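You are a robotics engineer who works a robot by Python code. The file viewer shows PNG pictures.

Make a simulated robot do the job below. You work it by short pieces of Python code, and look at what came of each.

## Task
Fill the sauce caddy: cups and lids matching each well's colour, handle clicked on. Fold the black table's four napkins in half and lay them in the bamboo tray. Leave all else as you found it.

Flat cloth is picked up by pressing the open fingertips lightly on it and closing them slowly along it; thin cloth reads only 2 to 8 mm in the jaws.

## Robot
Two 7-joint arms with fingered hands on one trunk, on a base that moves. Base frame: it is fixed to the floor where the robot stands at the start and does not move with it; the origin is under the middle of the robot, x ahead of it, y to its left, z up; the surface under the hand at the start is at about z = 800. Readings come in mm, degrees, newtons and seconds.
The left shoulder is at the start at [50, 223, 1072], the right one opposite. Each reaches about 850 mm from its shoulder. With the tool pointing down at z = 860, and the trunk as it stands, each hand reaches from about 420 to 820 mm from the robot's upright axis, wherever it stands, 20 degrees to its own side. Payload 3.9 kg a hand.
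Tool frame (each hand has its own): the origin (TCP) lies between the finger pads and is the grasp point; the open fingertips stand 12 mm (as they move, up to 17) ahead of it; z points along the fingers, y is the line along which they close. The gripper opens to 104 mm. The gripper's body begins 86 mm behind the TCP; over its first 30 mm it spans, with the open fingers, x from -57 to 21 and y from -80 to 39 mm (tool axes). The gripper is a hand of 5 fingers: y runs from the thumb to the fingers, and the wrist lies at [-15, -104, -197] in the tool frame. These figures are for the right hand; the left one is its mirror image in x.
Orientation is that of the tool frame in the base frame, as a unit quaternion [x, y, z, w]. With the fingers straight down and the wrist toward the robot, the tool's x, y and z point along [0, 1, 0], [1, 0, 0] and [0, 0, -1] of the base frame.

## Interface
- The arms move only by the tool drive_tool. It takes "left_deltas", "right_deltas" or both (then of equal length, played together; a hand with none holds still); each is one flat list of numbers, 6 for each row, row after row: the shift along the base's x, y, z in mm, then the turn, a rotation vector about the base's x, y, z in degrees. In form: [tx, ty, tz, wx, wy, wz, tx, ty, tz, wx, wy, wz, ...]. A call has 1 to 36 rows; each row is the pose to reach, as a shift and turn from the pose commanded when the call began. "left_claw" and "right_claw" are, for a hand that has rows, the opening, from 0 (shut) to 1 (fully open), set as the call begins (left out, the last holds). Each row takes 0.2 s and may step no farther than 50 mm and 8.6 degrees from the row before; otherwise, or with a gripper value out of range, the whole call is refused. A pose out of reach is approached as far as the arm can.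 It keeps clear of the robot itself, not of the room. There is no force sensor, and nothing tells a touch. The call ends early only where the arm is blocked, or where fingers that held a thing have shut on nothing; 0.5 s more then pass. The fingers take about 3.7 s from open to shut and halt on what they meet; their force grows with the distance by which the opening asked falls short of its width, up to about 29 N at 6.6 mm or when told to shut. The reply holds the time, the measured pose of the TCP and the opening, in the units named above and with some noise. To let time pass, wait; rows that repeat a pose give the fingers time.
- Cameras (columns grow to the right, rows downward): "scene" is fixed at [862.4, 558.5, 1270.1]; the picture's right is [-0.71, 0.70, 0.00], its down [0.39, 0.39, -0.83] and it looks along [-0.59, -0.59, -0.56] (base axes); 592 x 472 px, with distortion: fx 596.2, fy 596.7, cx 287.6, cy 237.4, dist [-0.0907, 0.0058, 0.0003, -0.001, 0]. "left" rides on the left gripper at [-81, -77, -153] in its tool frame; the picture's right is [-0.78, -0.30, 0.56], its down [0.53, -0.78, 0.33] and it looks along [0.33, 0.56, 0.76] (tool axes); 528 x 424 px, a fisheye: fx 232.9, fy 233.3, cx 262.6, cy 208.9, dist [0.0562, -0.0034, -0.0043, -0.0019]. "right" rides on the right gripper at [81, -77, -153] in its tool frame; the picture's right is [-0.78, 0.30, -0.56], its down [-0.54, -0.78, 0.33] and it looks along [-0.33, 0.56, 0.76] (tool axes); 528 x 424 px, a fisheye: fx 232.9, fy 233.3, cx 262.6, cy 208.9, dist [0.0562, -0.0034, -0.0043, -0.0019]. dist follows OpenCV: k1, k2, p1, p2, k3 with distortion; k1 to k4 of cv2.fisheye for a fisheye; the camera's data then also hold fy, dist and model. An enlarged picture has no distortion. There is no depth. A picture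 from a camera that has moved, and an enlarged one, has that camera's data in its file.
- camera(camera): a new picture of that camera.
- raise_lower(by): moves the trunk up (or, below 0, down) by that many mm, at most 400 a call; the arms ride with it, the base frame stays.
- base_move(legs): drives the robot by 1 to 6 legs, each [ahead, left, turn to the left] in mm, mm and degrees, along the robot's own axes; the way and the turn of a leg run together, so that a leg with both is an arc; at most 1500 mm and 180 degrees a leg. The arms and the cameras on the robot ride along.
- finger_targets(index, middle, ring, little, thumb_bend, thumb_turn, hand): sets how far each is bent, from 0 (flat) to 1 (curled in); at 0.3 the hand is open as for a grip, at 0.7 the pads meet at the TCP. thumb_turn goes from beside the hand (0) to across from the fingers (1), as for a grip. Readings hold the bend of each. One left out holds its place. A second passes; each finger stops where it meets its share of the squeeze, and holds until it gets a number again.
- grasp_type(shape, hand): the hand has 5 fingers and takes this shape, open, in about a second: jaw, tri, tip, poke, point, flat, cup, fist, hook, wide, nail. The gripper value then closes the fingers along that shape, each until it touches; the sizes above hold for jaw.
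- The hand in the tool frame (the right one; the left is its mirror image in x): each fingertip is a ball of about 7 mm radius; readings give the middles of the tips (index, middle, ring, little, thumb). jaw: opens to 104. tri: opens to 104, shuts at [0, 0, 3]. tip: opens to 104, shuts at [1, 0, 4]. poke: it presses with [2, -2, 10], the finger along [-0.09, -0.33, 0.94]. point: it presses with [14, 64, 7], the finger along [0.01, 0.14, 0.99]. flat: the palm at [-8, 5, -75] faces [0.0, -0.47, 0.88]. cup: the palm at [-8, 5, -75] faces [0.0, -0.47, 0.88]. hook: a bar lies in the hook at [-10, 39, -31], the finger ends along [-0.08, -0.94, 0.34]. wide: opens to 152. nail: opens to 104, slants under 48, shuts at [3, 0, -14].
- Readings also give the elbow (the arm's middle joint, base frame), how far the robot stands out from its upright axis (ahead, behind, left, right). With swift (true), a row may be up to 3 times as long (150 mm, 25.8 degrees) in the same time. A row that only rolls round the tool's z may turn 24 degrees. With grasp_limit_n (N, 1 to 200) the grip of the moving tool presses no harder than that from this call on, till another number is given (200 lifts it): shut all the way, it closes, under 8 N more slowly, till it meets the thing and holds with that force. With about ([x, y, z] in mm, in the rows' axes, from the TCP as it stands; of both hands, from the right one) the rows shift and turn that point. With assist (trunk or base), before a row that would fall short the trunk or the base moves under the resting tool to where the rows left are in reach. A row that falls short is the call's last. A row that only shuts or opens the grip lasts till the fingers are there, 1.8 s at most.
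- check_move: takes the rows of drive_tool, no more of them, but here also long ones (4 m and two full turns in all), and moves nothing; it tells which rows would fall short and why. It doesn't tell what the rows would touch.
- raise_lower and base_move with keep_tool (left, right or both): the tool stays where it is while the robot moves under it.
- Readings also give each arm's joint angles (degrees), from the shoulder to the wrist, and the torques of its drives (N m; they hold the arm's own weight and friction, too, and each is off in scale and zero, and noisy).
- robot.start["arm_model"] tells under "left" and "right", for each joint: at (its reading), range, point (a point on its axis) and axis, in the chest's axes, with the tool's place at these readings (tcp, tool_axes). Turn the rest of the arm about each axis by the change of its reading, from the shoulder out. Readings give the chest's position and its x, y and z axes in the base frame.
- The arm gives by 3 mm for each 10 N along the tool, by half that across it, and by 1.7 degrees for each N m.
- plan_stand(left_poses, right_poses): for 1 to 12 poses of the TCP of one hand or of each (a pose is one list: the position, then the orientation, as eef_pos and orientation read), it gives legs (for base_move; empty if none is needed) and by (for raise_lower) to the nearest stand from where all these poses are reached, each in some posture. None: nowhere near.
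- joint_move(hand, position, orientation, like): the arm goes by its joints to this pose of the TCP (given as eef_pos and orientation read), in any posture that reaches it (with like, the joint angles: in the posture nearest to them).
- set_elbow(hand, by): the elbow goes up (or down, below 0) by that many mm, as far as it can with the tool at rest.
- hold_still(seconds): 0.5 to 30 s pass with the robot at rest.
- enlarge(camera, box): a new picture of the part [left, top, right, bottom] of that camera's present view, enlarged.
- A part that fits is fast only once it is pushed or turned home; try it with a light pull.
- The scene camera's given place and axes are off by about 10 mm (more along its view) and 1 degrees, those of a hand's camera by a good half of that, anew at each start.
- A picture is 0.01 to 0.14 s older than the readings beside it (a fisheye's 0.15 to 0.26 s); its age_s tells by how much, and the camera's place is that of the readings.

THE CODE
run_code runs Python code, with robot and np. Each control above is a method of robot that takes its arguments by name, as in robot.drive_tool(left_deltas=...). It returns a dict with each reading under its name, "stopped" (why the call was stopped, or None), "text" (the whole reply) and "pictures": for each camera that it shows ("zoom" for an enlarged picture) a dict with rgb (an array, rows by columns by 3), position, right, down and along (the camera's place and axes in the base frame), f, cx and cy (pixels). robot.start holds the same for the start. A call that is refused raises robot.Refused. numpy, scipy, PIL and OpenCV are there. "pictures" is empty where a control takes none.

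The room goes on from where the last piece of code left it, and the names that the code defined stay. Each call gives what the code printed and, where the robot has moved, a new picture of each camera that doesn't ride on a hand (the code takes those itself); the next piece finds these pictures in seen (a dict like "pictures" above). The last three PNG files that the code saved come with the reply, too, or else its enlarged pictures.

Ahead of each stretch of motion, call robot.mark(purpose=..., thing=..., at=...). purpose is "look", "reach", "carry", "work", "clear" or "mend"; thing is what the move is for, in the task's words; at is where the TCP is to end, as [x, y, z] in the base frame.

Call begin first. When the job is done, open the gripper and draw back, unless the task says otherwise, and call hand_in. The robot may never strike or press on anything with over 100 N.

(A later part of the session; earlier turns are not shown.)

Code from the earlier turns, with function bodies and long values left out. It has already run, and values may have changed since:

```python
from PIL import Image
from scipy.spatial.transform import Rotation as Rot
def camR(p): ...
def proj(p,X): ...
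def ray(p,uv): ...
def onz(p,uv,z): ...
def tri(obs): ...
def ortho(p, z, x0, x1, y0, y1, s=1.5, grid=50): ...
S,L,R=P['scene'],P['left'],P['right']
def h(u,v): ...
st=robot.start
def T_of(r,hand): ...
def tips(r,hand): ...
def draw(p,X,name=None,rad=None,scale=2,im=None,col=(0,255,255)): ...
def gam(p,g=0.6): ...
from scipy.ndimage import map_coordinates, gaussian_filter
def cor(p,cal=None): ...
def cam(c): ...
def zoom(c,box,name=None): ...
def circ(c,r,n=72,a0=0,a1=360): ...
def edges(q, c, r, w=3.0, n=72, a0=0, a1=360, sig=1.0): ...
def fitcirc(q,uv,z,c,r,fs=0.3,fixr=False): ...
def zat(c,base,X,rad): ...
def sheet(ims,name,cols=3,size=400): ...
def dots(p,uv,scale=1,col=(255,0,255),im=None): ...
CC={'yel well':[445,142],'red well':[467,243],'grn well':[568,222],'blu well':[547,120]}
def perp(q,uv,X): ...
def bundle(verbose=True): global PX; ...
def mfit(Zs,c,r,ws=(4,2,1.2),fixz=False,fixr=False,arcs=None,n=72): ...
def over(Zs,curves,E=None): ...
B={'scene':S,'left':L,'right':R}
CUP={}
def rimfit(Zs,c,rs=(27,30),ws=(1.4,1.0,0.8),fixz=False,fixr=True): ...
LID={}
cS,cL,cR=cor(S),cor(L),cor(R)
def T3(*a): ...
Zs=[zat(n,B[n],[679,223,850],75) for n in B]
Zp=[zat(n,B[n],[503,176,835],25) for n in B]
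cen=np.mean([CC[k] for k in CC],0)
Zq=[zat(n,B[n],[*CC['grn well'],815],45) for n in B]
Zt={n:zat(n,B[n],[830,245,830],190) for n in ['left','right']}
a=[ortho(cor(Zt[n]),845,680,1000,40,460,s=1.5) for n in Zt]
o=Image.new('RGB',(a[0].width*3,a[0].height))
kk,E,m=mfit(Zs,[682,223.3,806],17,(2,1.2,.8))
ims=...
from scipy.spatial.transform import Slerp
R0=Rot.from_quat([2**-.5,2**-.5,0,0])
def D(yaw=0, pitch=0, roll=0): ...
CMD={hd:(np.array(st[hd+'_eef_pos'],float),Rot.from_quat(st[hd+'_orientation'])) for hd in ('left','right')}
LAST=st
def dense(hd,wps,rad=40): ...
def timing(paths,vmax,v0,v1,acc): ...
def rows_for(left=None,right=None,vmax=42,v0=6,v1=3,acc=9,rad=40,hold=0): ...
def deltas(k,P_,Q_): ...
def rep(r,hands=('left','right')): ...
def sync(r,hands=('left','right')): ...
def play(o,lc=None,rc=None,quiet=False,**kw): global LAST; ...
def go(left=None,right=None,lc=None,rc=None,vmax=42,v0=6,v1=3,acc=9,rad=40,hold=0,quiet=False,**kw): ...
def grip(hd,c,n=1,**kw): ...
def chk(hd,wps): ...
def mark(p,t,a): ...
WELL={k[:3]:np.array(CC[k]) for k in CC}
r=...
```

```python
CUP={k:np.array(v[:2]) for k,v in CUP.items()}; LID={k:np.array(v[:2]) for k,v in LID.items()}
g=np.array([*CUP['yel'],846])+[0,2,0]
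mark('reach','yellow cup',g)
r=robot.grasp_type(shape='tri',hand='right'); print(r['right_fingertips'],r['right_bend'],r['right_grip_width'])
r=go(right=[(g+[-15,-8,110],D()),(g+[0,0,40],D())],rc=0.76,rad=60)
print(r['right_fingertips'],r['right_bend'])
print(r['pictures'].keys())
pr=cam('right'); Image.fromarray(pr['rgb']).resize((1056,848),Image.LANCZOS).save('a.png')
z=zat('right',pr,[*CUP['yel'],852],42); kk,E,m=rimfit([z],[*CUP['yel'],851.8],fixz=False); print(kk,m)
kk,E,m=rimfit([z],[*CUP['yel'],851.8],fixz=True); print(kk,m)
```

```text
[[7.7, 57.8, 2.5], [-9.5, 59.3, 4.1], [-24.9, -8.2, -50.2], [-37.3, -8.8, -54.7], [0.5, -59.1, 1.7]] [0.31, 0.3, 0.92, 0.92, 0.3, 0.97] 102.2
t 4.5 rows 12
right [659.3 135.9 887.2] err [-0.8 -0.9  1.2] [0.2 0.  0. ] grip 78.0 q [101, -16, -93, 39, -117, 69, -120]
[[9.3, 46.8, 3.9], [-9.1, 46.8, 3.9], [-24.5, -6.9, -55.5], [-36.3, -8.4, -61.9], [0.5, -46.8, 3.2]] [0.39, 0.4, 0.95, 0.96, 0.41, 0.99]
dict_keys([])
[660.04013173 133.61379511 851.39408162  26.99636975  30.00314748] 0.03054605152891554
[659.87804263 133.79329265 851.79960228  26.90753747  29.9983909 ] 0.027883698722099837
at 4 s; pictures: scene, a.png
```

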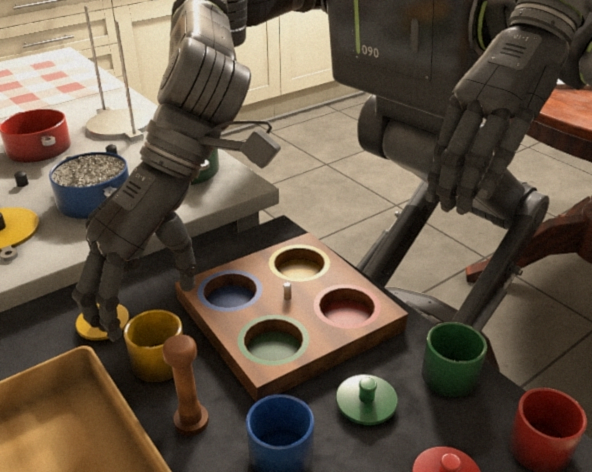

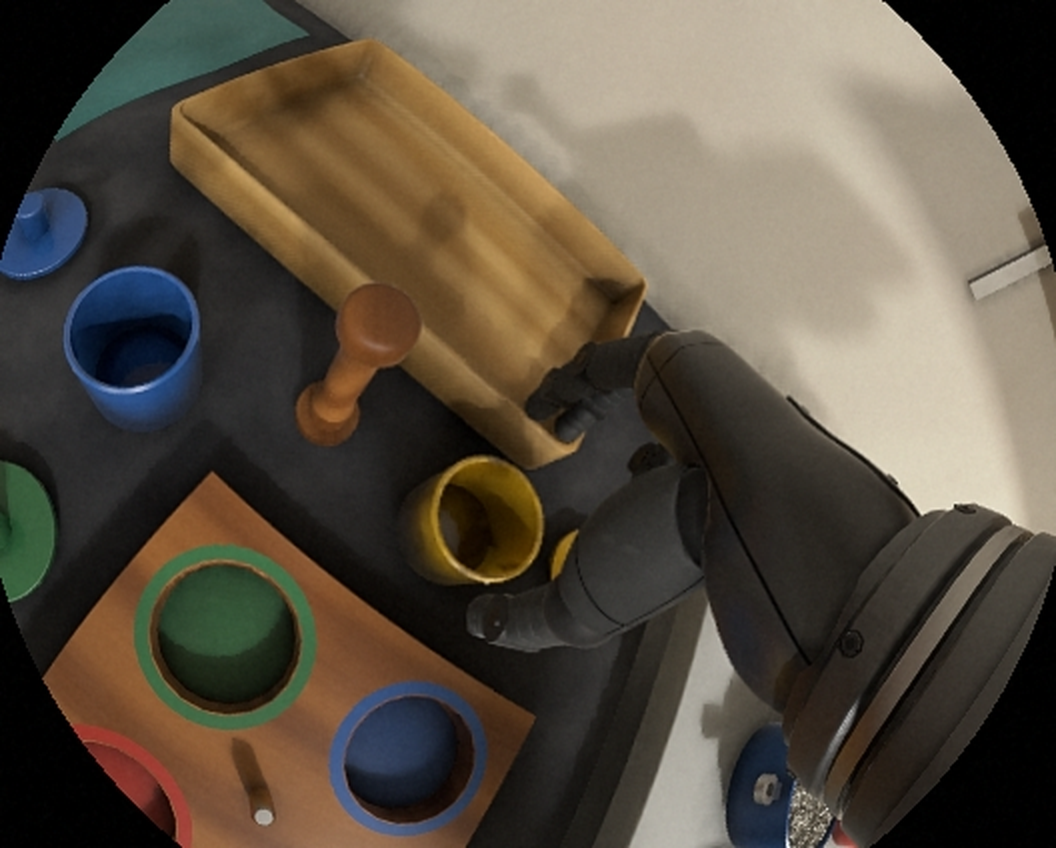

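```python
g=np.array([660.6,134.8,841])
go(right=[g],vmax=20)
r=grip('right',0.45,grasp_limit_n=12); print(r['right_fingertips'])
mark('carry','yellow cup',[*WELL['yel'],848])
w=np.array([*WELL['yel'],879.])
r=go(right=[g+[0,0,62],w+[0,0,24],w],rad=35)
print(r['right_fingertips'])
pr=cam('right'); ps=cam('scene')
c=[*r['right_eef_pos'][:2],r['right_eef_pos'][2]+10]
z=zat('right',pr,c,45); z2=zat('scene',ps,c,45)
for Zs in ([z],[z2],[z,z2]):
    kk,E,m=rimfit(Zs,c,ws=(2.5,1.4,1,.8)); print(kk.round(1),m)
ims=over([z,z2],[],E)
z=zat('right',pr,[*WELL['yel'],826],50); z2=zat('scene',ps,[*WELL['yel'],826],50)
k2,E,m=mfit([z],[*WELL['yel'],826.1],38.9,(2,1),fixz=True,fixr=True); print('well',k2.round(1),m)
ims+=over([z,z2],[circ([kk[0],kk[1],kk[2]-52],30),circ([*WELL['yel'],826],32.4)])
sheet(ims,'a',2,560)
```

```text
t 5.6 rows 4
right [659.6 134.2 842.1] err [-1.  -0.6  1.1] [ 0.1  0.1 -0.2] grip 78.0 q [97, -16, -96, 39, -119, 66, -118]
t 6.9 rows 1
right [659.5 133.8 841.8] err [-1.1 -1.   0.8] [ 0.1  0.1 -0.2] grip 52.5 q [97, -15, -96, 39, -119, 66, -117]
[[9.0, 33.9, 3.5], [-9.3, 34.3, 3.6], [-24.4, -7.3, -60.1], [-35.2, -6.4, -66.5], [0.0, -33.9, 2.5]]
t 9.6 rows 11
right [443.  136.6 879.9] err [-1.4 -0.7  0.9] [0.2 0.  0. ] grip 51.9 q [104, -4, -94, 97, -121, 92, -78]
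[[9.0, 33.9, 3.5], [-9.3, 34.3, 3.6], [-25.0, -4.7, -64.6], [-36.5, -5.8, -69.9], [0.0, -33.9, 2.5]]
[443.3 136.  888.7  27.   30. ] 0.06744411653868099
[435.  129.1 882.7  27.   30. ] 0.13087551105536122
[442.8 136.5 889.6  26.7  29.8] 0.13577968539619611
well [443.8 137.8 826.1  38.9] 0.22448467652044002
at 10 s; pictures: scene, a.png
```

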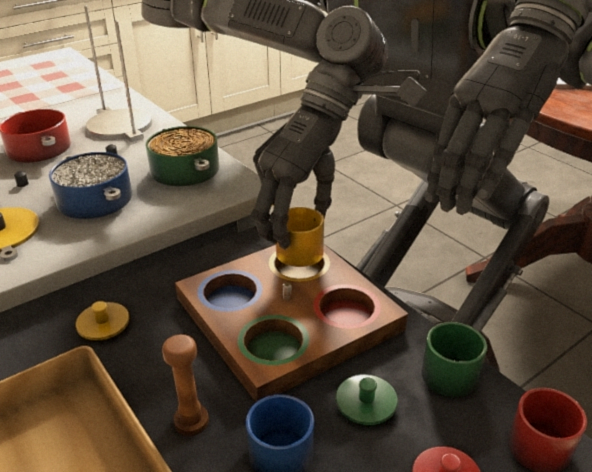

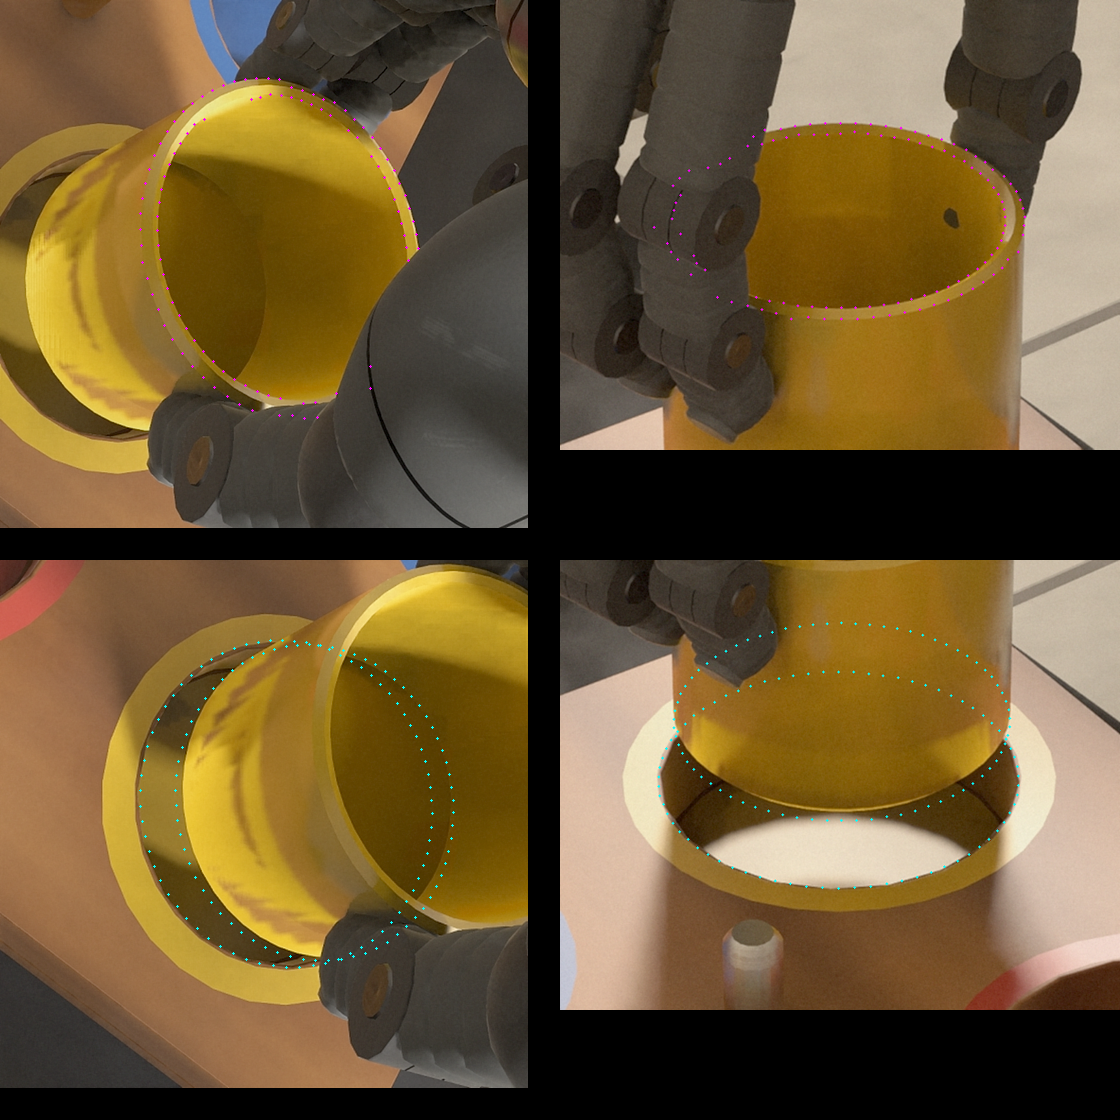

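```python
CMD['right']=(CMD['right'][0]+[-1.2,-0.8,0.9],CMD['right'][1])
w=np.array([444.2,137.7,847.3])
go(right=[w+[0,0,24],w],vmax=12,v1=3,rad=5)
mark('clear','yellow cup',[444,137,900])
r=grip('right',0.72)
ps=cam('scene'); z2=zat('scene',ps,[*WELL['yel'],850],50); kk,E,m=rimfit([z2],[*WELL['yel'],858],ws=(2.5,1.4,1,.8),fixz=True); print(kk.round(1),m)
sheet(over([z2],[],E),'a',1,592)
```

```text
t 10.6 rows 4
right [443.6 137.5 849.6] err [-0.6 -0.2  2.3] [ 0.2  0.  -0.2] grip 52.1 q [98, -4, -94, 97, -127, 93, -78]
t 12.3 rows 1
right [444.  137.1 847.9] err [-0.2 -0.6  0.6] [ 0.2  0.  -0.2] grip 74.4 q [98, -4, -95, 97, -127, 93, -78]
[442.4 135.6 858.   27.   30. ] 0.0985663922459814
at 12 s; pictures: scene, a.png
```

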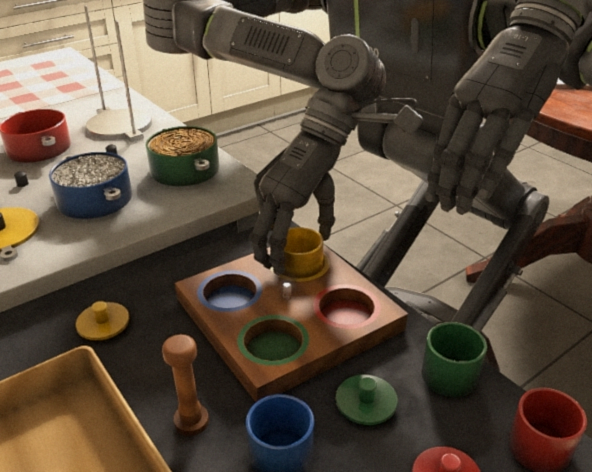

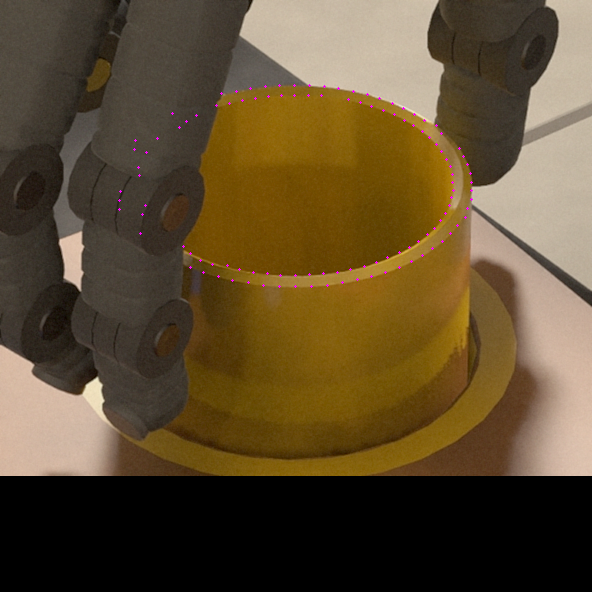

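```python
mark('clear','yellow cup',[620,-120,950])
go(right=[[444,137,915],[620,-120,950]],rad=35)
g=np.array([*CUP['grn'],842])
mark('reach','green cup',g)
r=robot.grasp_type(shape='tri',hand='left')
r=go(left=[(g+[-5,-5,100],D()),(g+[0,0,40],D())],lc=0.76,rad=60)
print(r['left_fingertips'])
pl=cam('left'); Image.fromarray(pl['rgb']).resize((1056,848),Image.LANCZOS).save('a.png')
z=zat('left',pl,[*CUP['grn'],852],42)
kk,E,m=rimfit([z],[*CUP['grn'],851.8],fixz=False); print(kk,m)
kk,E,m=rimfit([z],[*CUP['grn'],851.8],fixz=True); print(kk,m)
z=zat('left',pl,[*WELL['yel'],858],42);ps=cam('scene'); z2=zat('scene',ps,[*WELL['yel'],850],50)
print(rimfit([z,z2],[*WELL['yel'],858.5],ws=(2,1.4,1,.8))[0])
```

```text
t 15.5 rows 13
right [ 620.  -120.1  950.6] err [ 0.  -0.1  0.6] [ 0.1  0.1 -0.2] grip 74.4 q [104, 32, -86, 89, -116, 78, -121]
t 19.2 rows 8
left [451.  370.4 883.7] err [-0.9 -1.3  1.7] [-0.1  0.1  0. ] grip 78.4 q [38, 82, -24, 123, 65, -70, 39]
[[-9.2, 47.6, 3.2], [9.2, 45.4, 4.2], [25.1, -6.8, -54.6], [35.7, -8.4, -61.7], [-0.3, -48.0, 2.5]]
[451.79120767 371.60024945 853.22595658  26.9975089   30.00219418] 0.038373173480866996
[452.36888411 372.28201413 851.80015664  27.15619799  30.25878794] 0.022566265335974833
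[443.8670784  136.89866555 859.38480323  26.99588672  30.00082393]
at 19 s; pictures: scene, a.png
```

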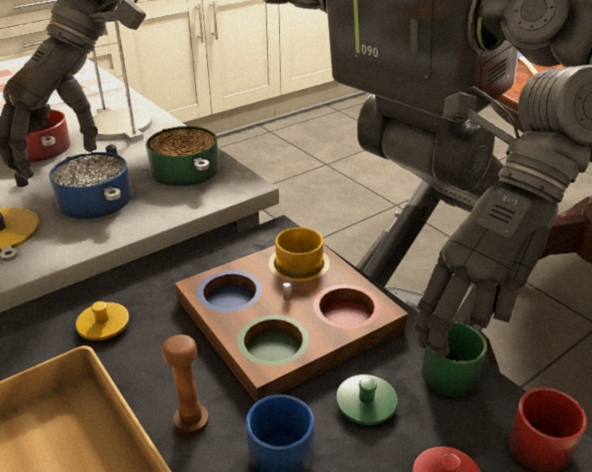

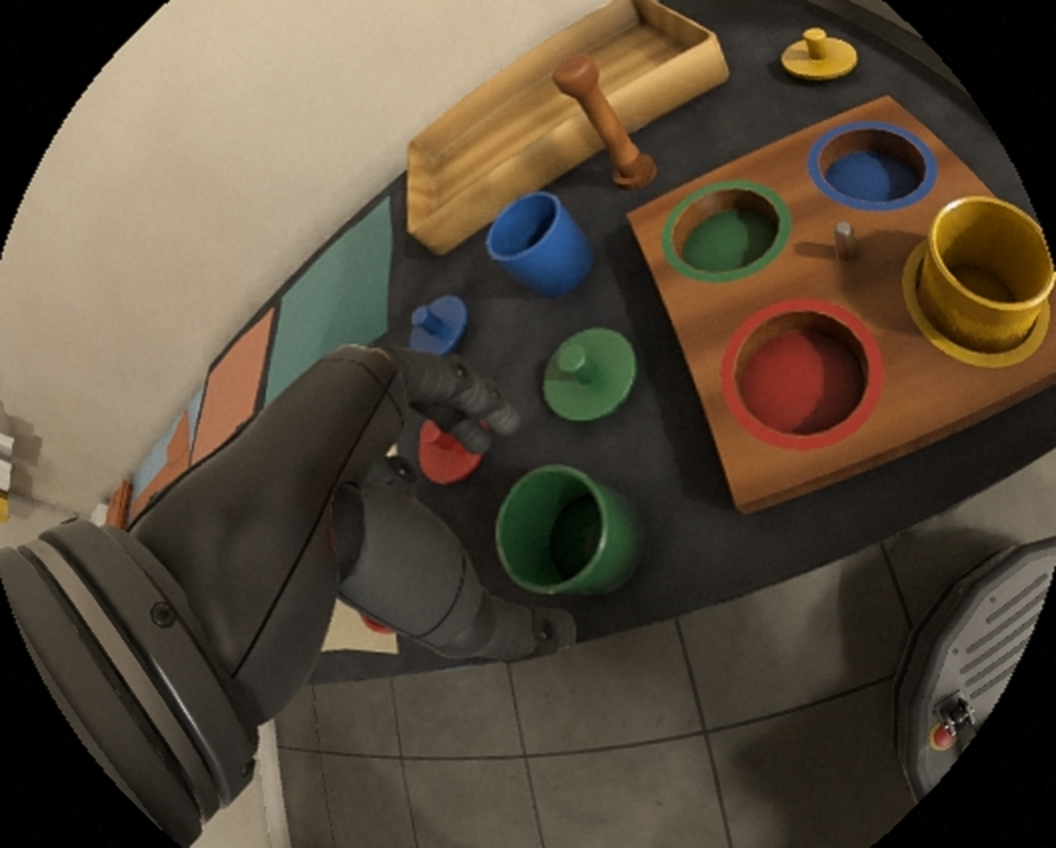

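```python
CMD['left']=(CMD['left'][0]+[-0.9,-1.2,1.2],CMD['left'][1])
NAME={'yel':'yellow','grn':'green','red':'red','blu':'blue'}
def cup_check(hd,k):
    r=LAST; p=cam(hd); ps=cam('scene')
    c=[*r[hd+'_eef_pos'][:2],r[hd+'_eef_pos'][2]+10]
    z=zat(hd,p,c,45); kk,E,m=rimfit([z],c,ws=(2.5,1.4,1,.8)); print('cup rim',kk.round(1),m)
    ims=over([z],[],E)
    z=zat(hd,p,[*WELL[k],826],50); z2=zat('scene',ps,[*WELL[k],840],55)
    k2,E,m=mfit([z],[*WELL[k],826.1],38.9,(2,1),fixr=True); print('well',k2.round(1),m,WELL[k].round(1))
    ims+=over([z,z2],[circ([kk[0],kk[1],kk[2]-52],29),circ([*WELL[k],826],32.4)])
    sheet(ims,'a',3,500); return kk,k2
def cup_carry(hd,k,g,lift=60):
    go(**{hd:[g]},vmax=20)
    r=grip(hd,0.45,grasp_limit_n=12)
    mark('carry',NAME[k]+' cup',[*WELL[k],848])
    w=np.array([*WELL[k],880.])
    return go(**{hd:[g+[0,0,lift],[*WELL[k],g[2]+lift],w]},rad=35)
cup_carry('left','grn',np.array([452,371.8,842]))
kk,k2=cup_check('left','grn')
```

```text
t 20.4 rows 4
left [451.5 371.6 842.3] err [-0.5 -0.2  0.3] [-0.1  0.1  0. ] grip 78.4 q [33, 82, -26, 122, 60, -63, 41]
t 21.8 rows 1
left [452.  371.7 842.1] err [ 0.  -0.1  0.1] [-0.1  0.1  0. ] grip 51.7 q [33, 82, -26, 122, 60, -63, 41]
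t 24.8 rows 10
left [561.8 215.3 880.3] err [-0.5  0.1  0.3] [-0.1  0.1  0. ] grip 51.4 q [64, 40, -42, 108, 42, -93, 43]
cup rim [561.1 215.1 890.   27.   30. ] 0.07219113609674999
well [562.8 215.7 824.9  38.9] 0.06516133734768204 [562.3 215.2]
at 25 s; pictures: scene, a.png
```

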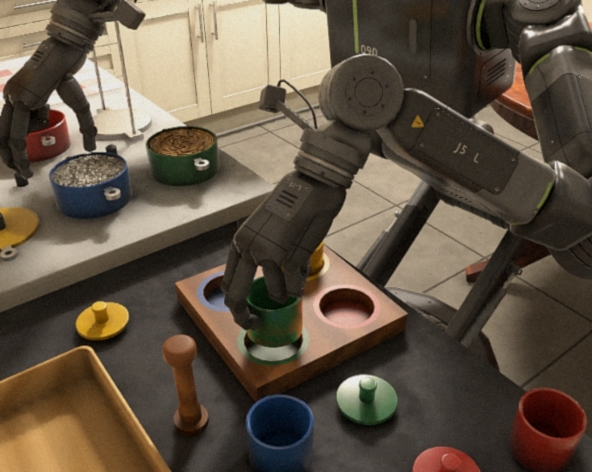

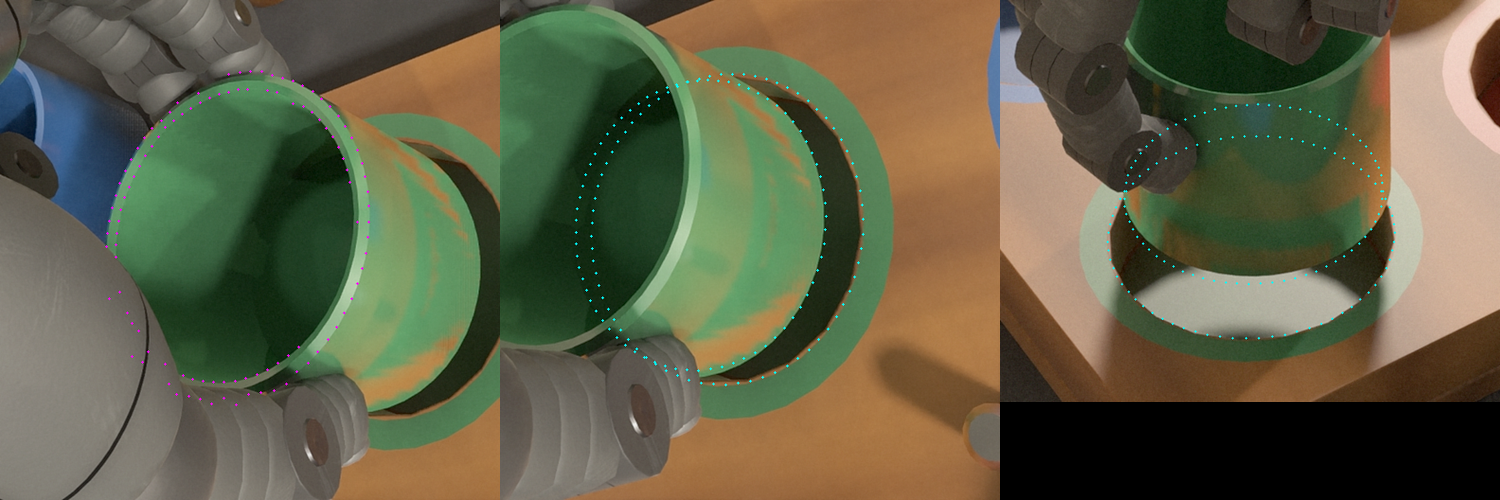

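```python
def cup_set(hd,k,dxy,z=848.6):
    w=np.array([*(CMD[hd][0][:2]+dxy),z])
    go(**{hd:[w+[0,0,24],w]},vmax=12,v1=3,rad=5)
    mark('clear',NAME[k]+' cup',w+[0,0,50])
    grip(hd,0.72); return w
def cup_look(hd,k):
    p=cam(hd); z=zat(hd,p,[*CUP[k],852],42)
    kk,E,m=rimfit([z],[*CUP[k],852.3],fixz=False); print('cup',kk.round(1),m,CUP[k].round(1)); return kk,p
w=cup_set('left','grn',[1.2,0.3])
g=np.array([*CUP['blu'],842]); mark('reach','blue cup',g)
go(left=[w+[0,0,55],[590,295,905],g+[0,0,55],g+[0,0,38]],lc=0.76,rad=30)
kk,pl=cup_look('left','blu'); Image.fromarray(pl['rgb']).resize((1056,848),Image.LANCZOS).save('a.png')
```

```text
t 25.9 rows 4
left [563.5 216.1 849.8] err [-0.   0.6  1.2] [-0.1  0.1  0.1] grip 51.4 q [60, 41, -43, 107, 40, -89, 44]
t 27.7 rows 1
left [563.2 216.2 848.7] err [-0.3  0.7  0.1] [-0.1  0.1  0. ] grip 75.1 q [60, 41, -43, 107, 40, -89, 43]
t 29.9 rows 9
left [646.9 315.7 880.1] err [0.4 0.8 0.1] [0.  0.2 0. ] grip 78.3 q [69, 41, -39, 82, 47, -81, 22]
cup [647.2 314.9 849.8  27.   30. ] 0.04454404299368875 [646.5 314.9]
at 30 s; pictures: scene, a.png
```

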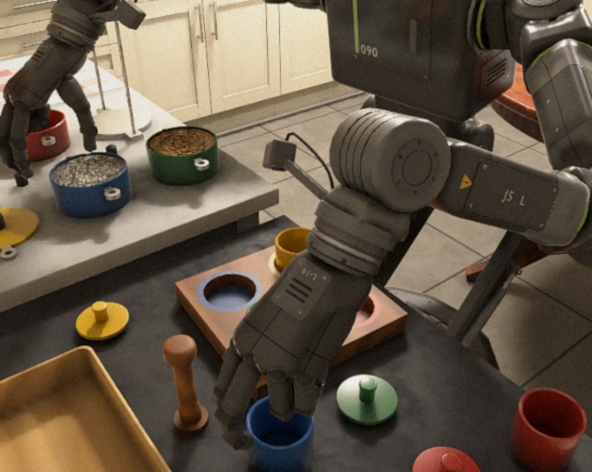

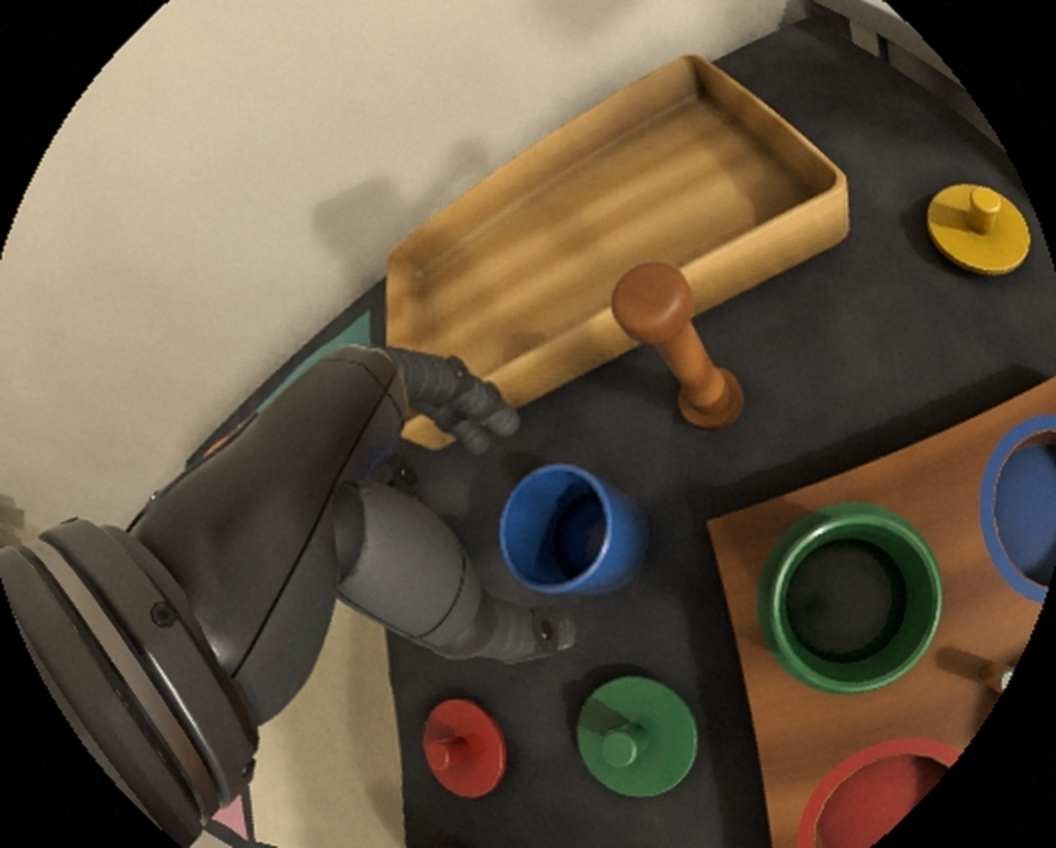

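```python
g=np.array([646.6,314.4,841.])
go(left=[g],vmax=20)
grip('left',0.45,grasp_limit_n=12)
mark('carry','blue cup',[*WELL['blu'],848])
go(left=[g+[0,0,55],[585,275,920],[*WELL['blu'],920],[*WELL['blu'],880]],rad=35)
kk,k2=cup_check('left','blu')
```

```text
t 31.1 rows 4
left [646.3 314.7 841.3] err [-0.3  0.3  0.3] [0.  0.2 0. ] grip 78.3 q [65, 42, -41, 82, 46, -76, 24]
t 32.4 rows 1
left [646.6 314.7 840.9] err [ 0.   0.3 -0.1] [0.  0.2 0. ] grip 52.6 q [65, 42, -41, 82, 46, -76, 24]
t 35.3 rows 12
left [541.9 117.2 880. ] err [-0.4  0.   0. ] [0.1 0.1 0. ] grip 51.9 q [67, 29, -50, 110, 36, -101, 54]
cup rim [544.3 118.  887.2  27.   30. ] 0.17325840717411012
well [542.8 117.1 824.8  38.9] 0.05578540529220888 [542.3 117.2]
at 35 s; pictures: scene, a.png
```

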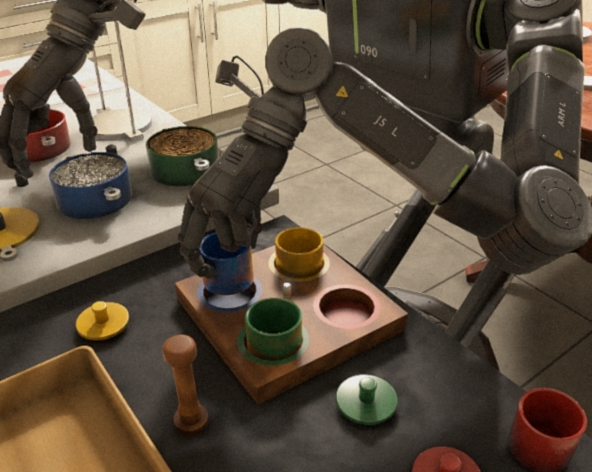

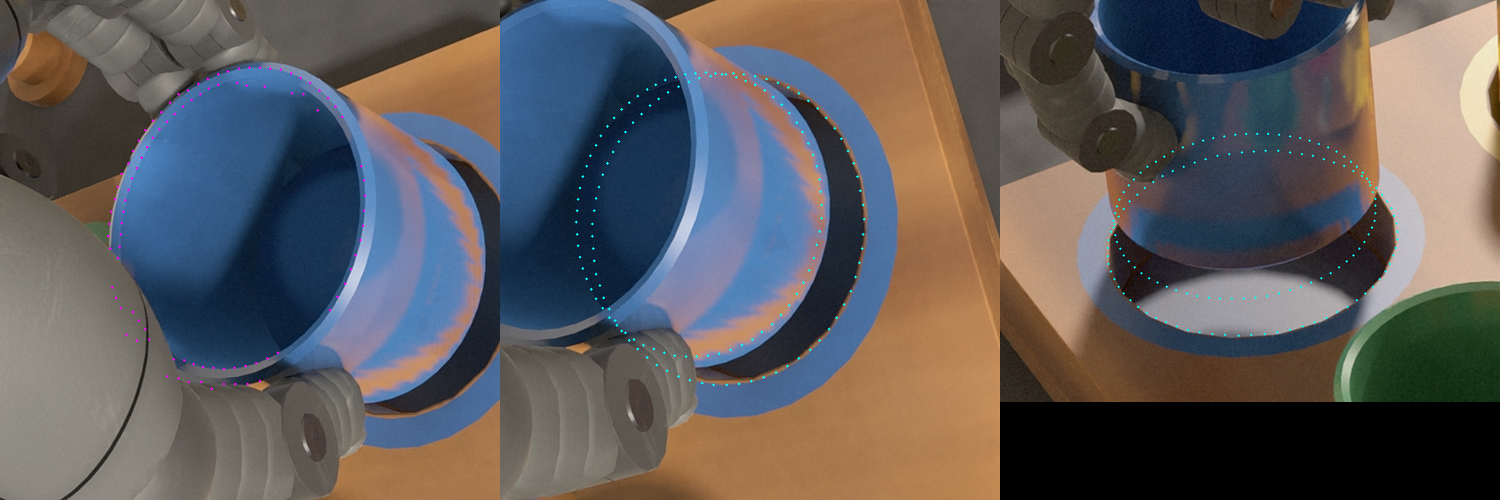

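```python
def gradimg(p,sig=1.2):
    img=gaussian_filter(p['rgb'].astype(float),(sig,sig,0))
    gy,gx=np.gradient(img,axis=(0,1)); G=np.sqrt((gx**2+gy**2).sum(-1))
    return np.minimum(G,np.percentile(G,95))/np.percentile(G,95)
def search(Zs,shape,c,rng=(4,4,4),step=0.8):
    # shape: Nx3 points relative to c
    Gs=[(cor(z),gradimg(z,1.5)) for z in Zs]
    ax=[np.arange(-r,r+1e-6,step) if r>0 else np.array([0.]) for r in rng]
    O=np.stack(np.meshgrid(*ax,indexing='ij'),-1).reshape(-1,3)+np.array(c,float)
    X=(O[:,None]+shape[None]).reshape(-1,3); sc=0
    for q,G in Gs:
        uv=proj(q,X); sc=sc+map_coordinates(G,[uv[:,1],uv[:,0]],order=1,cval=0).reshape(len(O),-1).mean(1)
    return O[sc.argmax()],sc.max()/len(Zs)
RIM=np.vstack([circ([0,0,0],27,48),circ([0,0,0],30,48)])
def rim2(Zs,c,rng=(4,4,4)):
    c,s=search(Zs,RIM,c,rng); return rimfit(Zs,c,ws=(1,.8),fixz=(rng[2]==0))
def cup_check(hd,k):
    r=LAST; p=cam(hd); ps=cam('scene')
    c=[*r[hd+'_eef_pos'][:2],r[hd+'_eef_pos'][2]+10]
    z=zat(hd,p,c,45); kk,E,m=rim2([z],c); print('cup rim',kk.round(1),m)
    ims=over([z],[],E)
    z=zat(hd,p,[*WELL[k],826],50); z2=zat('scene',ps,[*WELL[k],840],55)
    k2,E,m=mfit([z],[*WELL[k],826.1],38.9,(2,1),fixr=True); print('well',k2.round(1),m,WELL[k].round(1))
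    ims+=over([z,z2],[circ([kk[0],kk[1],kk[2]-51],29),circ([*WELL[k],826],32.4)])
    sheet(ims,'a',3,500); return kk,k2
def cup_look(hd,k):
    p=cam(hd); z=zat(hd,p,[*CUP[k],852],42)
    kk,E,m=rim2([z],[*CUP[k],852.3]); print('cup',kk.round(1),m,CUP[k].round(1)); return kk,p
kk,k2=cup_check('left','blu')
```

```text
cup rim [542.5 114.8 890.7  27.   30. ] 0.15812226786069417
well [543.1 117.3 823.9  38.9] 0.09832970326825574 [542.3 117.2]
at 35 s; pictures: a.png
```

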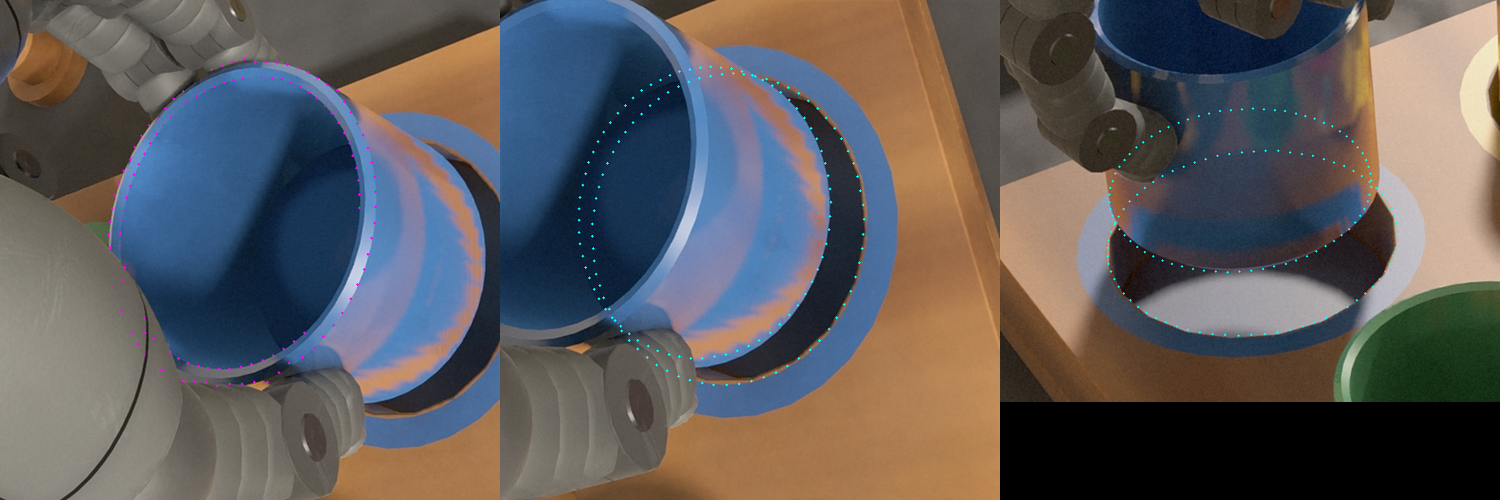

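```python
from scipy.optimize import minimize
def gradfield(p,sig):
    img=gaussian_filter(p['rgb'].astype(float)**0.6,(sig,sig,0))
    gy,gx=np.gradient(img,axis=(0,1))
    return np.stack([(gx*gx).sum(-1),(gx*gy).sum(-1),(gy*gy).sum(-1)])
def posefit(Zs,circles,c,tilt=True,rng=(3,3,3),starts=12,sigs=(3,1.2),fixz=False,seed=0,t0=(0,0)):
    # circles: list of (r,dz,side) side: 0 all, 1 near half, -1 far half
    rs=np.random.RandomState(seed); Q=[cor(z) for z in Zs]; c=np.array(c,float); MP=[]
    for q in Q:
        az=np.degrees(np.arctan2(*(q['position']-c)[[1,0]])); A=[];Tn=[]
        for r,dz,sd in circles:
            a=np.radians(np.linspace(0,360,72,endpoint=False) if sd==0 else np.linspace(-75,75,30)+az+(0 if sd>0 else 180))
            A.append(np.stack([r*np.cos(a),r*np.sin(a),dz+0*a],1)); Tn.append(np.stack([-np.sin(a),np.cos(a),0*a],1))
        MP.append((np.vstack(A),np.vstack(Tn)))
    def place(k,A): return A@Rot.from_rotvec(np.radians([k[3],k[4],0])).as_matrix().T+k[:3]
    def full(x):
        k=np.r_[c,t0].astype(float); k[free]=x; return k
    free=[0,1]+([] if fixz else [2])+([3,4] if tilt else [])
    def mk(sig):
        F=[gradfield(z,sig) for z in Zs]; N=[np.percentile(np.sqrt(f[0]+f[2]),88) for f in F]
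        def cost(x):
            k=full(x); s=0
            for q,f,nn,(A,Tn) in zip(Q,F,N,MP):
                uv=proj(q,place(k,A)); t=proj(q,place(k,A+.2*Tn))-uv; t/=np.linalg.norm(t,axis=1)[:,None]+1e-9
                v=[map_coordinates(g,[uv[:,1],uv[:,0]],order=1,cval=0) for g in f]
                g=np.sqrt(np.maximum(v[0]*t[:,1]**2-2*v[1]*t[:,0]*t[:,1]+v[2]*t[:,0]**2,0))/nn
                s+=np.mean(g/(1+g))
            return -s/len(Q)
        return cost
    c1,c2=mk(sigs[0]),mk(sigs[1]); best=None; sc=np.r_[rng,3,3][free]; x00=np.r_[c,t0][free]
    cand=[x00]+[x00+rs.uniform(-1,1,len(free))*sc for i in range(400)]
    cand=sorted(cand,key=c1)[:starts]
    for x in cand:
        for cf,st_ in ((c1,1.),(c2,.4)):
            s=minimize(cf,x,method='Nelder-Mead',options=dict(initial_simplex=np.vstack([x,x+st_*np.eye(len(x))]),xatol=.03,fatol=1e-4,maxfev=250)); x=s.x
        if best is None or s.fun<best.fun: best=s
    k=full(best.x)
    ims=[dots(z,proj(q,place(k,A)),im=Image.fromarray(gam(z,.75)['rgb']),col=(255,0,255)) for z,q,(A,Tn) in zip(Zs,Q,MP)]
    return k,-best.fun,ims
CUPM=[(27,0,0),(30,0,0),(29,-51.5,1)]
import time; t=time.time()
p=cam('left'); ps=cam('scene'); c=np.array([542,117,890.])
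Zs=[zat('left',p,c-[0,0,22],55),zat('scene',ps,c-[0,0,25],62)]
k,s,ims=posefit(Zs,CUPM,c,starts=6); print(k.round(1),s,time.time()-t); sheet(ims,'a',2,592)
print('bottom',k[:3]+Rot.from_rotvec(np.radians([k[3],k[4],0])).apply([0,0,-52]))
```

```text
[5.424e+02 1.147e+02 8.908e+02 8.000e-01 7.000e-01] 0.5319034699773924 1.7172646522521973
bottom [541.68085905 115.50146949 838.84105714]
at 35 s; pictures: a.png
```

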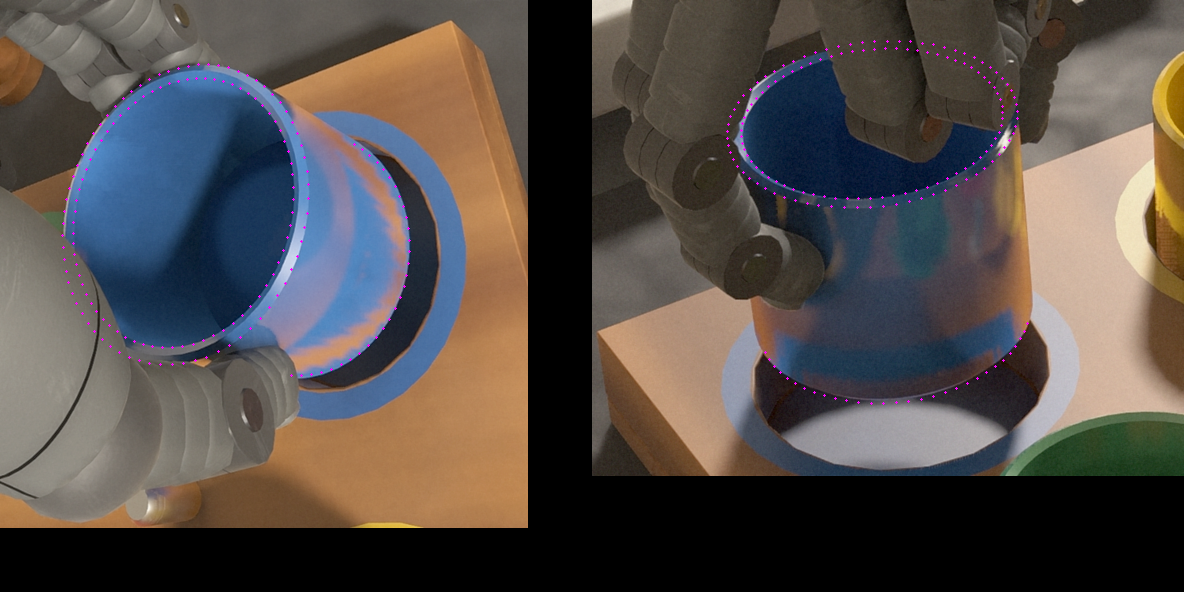

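```python
np.set_printoptions(suppress=True)
w=cup_set('left','blu',[0.7,1.6],848)
g=np.array([*CUP['red'],842]); mark('reach','red cup',g)
go(left=[w+[0,0,60],g+[0,0,68],g+[0,0,38]],lc=0.76,rad=35)
kk,pl=cup_look('left','red'); Image.fromarray(pl['rgb']).resize((1056,848),Image.LANCZOS).save('a.png')
```

```text
t 36.5 rows 4
left [543.  118.9 849.3] err [0.  0.1 1.3] [0.2 0.  0. ] grip 51.9 q [64, 29, -51, 109, 33, -97, 54]
t 38.2 rows 1
left [542.5 118.9 848.1] err [-0.5  0.1  0.1] [0.2 0.  0. ] grip 73.3 q [64, 30, -51, 110, 33, -97, 54]
t 42.3 rows 15
left [468.8 485.  880.2] err [0.3 0.1 0.2] [0. 0. 0.] grip 77.4 q [31, 93, -23, 105, 82, -53, 17]
cup [469.7 484.3 852.2  27.   30. ] 0.0459866374695892 [468.5 484.9]
at 42 s; pictures: scene, a.png
```

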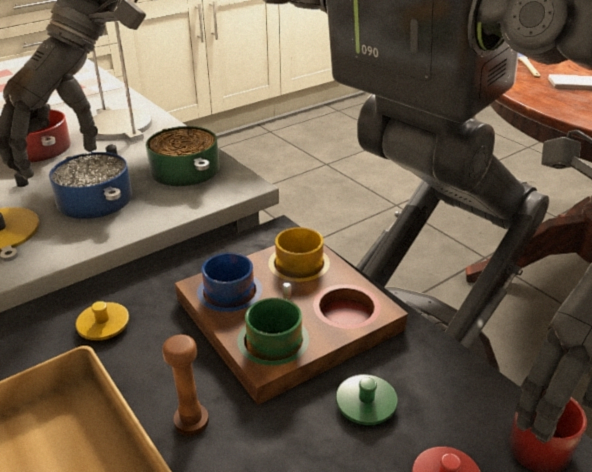

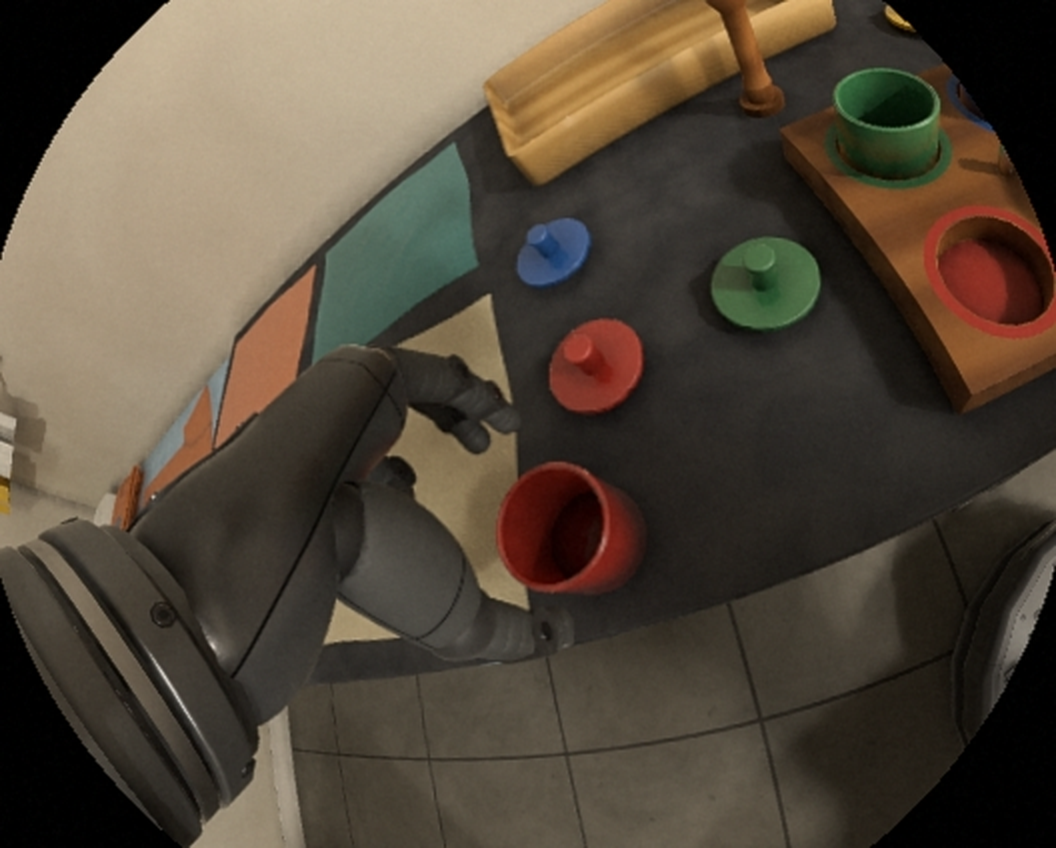

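```python
g=np.array([469.2,484.4,842.])
go(left=[g],vmax=20)
grip('left',0.45,grasp_limit_n=12)
mark('carry','red cup',[*WELL['red'],849])
go(left=[g+[0,0,55],([*WELL['red'],902],D(12)),[*WELL['red'],880]],rad=35)
def cup_check(hd,k):
    r=LAST; p=cam(hd); ps=cam('scene'); c=np.array(r[hd+'_eef_pos'])+[0,0,10]
    Zs=[zat(hd,p,c-[0,0,22],55),zat('scene',ps,c-[0,0,25],62)]
    kk,s,ims=posefit(Zs,CUPM,c,starts=6); sheet(ims,'a',2,592)
    b=kk[:3]+Rot.from_rotvec(np.radians([kk[3],kk[4],0])).apply([0,0,-52]); print(kk.round(1),s,'bottom',b.round(1),'well',WELL[k].round(1)); return b
b=cup_check('left','red')
```

```text
t 43.5 rows 4
left [468.9 484.9 842.2] err [-0.3  0.5  0.2] [0. 0. 0.] grip 77.4 q [28, 92, -27, 104, 78, -47, 19]
t 44.9 rows 1
left [468.9 484.8 842.3] err [-0.3  0.4  0.3] [0. 0. 0.] grip 52.8 q [28, 92, -27, 104, 78, -47, 19]
t 48.0 rows 12
left [464.7 234.9 880.4] err [ 0.2 -0.3  0.4] [-0.1 -0.3 -0.2] grip 51.7 q [60, 51, -43, 129, 43, -104, 65]
[465.6 235.4 890.2  -0.2   0.1] 0.48814886375542677 bottom [465.5 235.2 838.2] well [464.5 235.2]
at 48 s; pictures: scene, a.png
```

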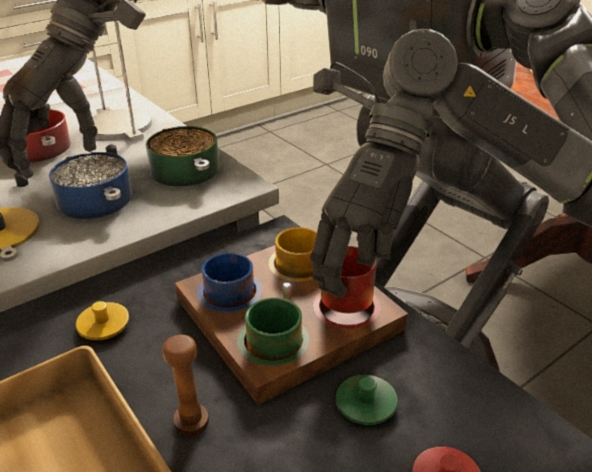

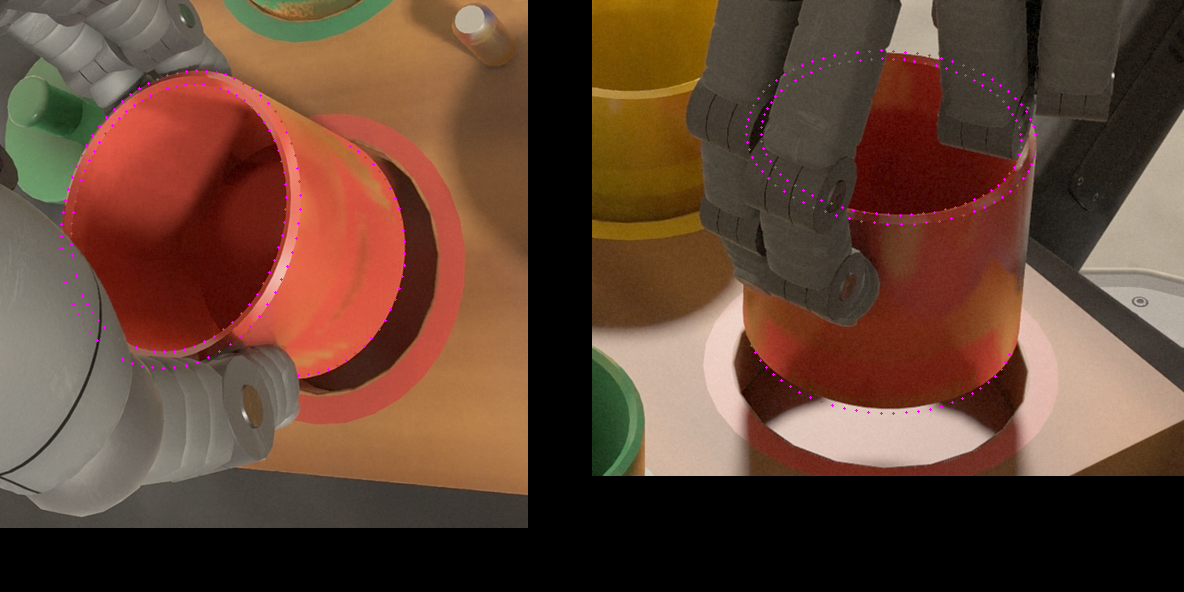

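```python
w=cup_set('left','red',[-0.6,0.2],849)
g=np.array([*LID['grn'],826]); mark('reach','green lid',g)
go(left=[w+[0,0,42]],v1=14,quiet=True)
r=go(left=[w+[8,10,55],(g+[0,0,70],D()),g+[0,0,30]],lc=0.4,rad=35,v0=14)
print(r['left_fingertips'])
LIDM=[(31,-.7,0),(9,20,0),(8,0,1)]
def lid_look(hd,k):
    p=cam(hd); c=np.array([*LID[k],811.]); z=zat(hd,p,c,45)
    kk,s,ims=posefit([z],LIDM,c,tilt=False,starts=4); print('lid',kk.round(1),s,LID[k].round(1)); return kk,p,ims
kk,pl,ims=lid_look('left','grn')
ps=cam('scene'); z2=zat('scene',ps,[*LID['grn'],840],70)
sheet(ims+[Image.fromarray(gam(z2)['rgb'])],'a',2,592)
RIMS={}
for k in WELL:
    c=[*WELL[k],859]; z=zat('scene',ps,c,40); kk,E,m=rim2([z],c,(3,3,0)); print(k,kk.round(1),m,WELL[k].round(1))
```

```text
t 49.0 rows 4
left [464.1 235.3 850.2] err [ 0.2 -0.1  1.2] [-0.1 -0.1 -0.1] grip 51.7 q [56, 52, -44, 129, 39, -100, 66]
t 50.6 rows 1
left [463.9 235.1 849.5] err [ 0.  -0.3  0.5] [-0.1 -0.1 -0.1] grip 75.8 q [55, 52, -44, 129, 39, -100, 66]
t 53.6 rows 7
left [542.8 332.  856.2] err [-0.1  0.3  0.2] [-0.1 -0.2  0. ] grip 42.4 q [55, 60, -38, 108, 53, -78, 35]
[[-9.0, 27.8, 3.7], [8.9, 28.0, 3.8], [25.3, -6.7, -55.7], [36.7, -7.6, -62.2], [0.2, -28.7, 3.2]]
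lid [543.8 331.9 807.1   0.    0. ] 0.6888818386043153 [542.9 331.7]
yel [443.4 136.5 859.   27.   30. ] 0.06547529925243722 [444.4 137.3]
red [463.7 234.7 859.   27.   30. ] 0.1054925319388822 [464.5 235.2]
grn [561.3 215.7 859.   27.   30. ] 0.05563896678138569 [562.3 215.2]
blu [542.2 115.8 859.   27.   30. ] 0.05670544513842657 [542.3 117.2]
at 54 s; pictures: scene, a.png
```

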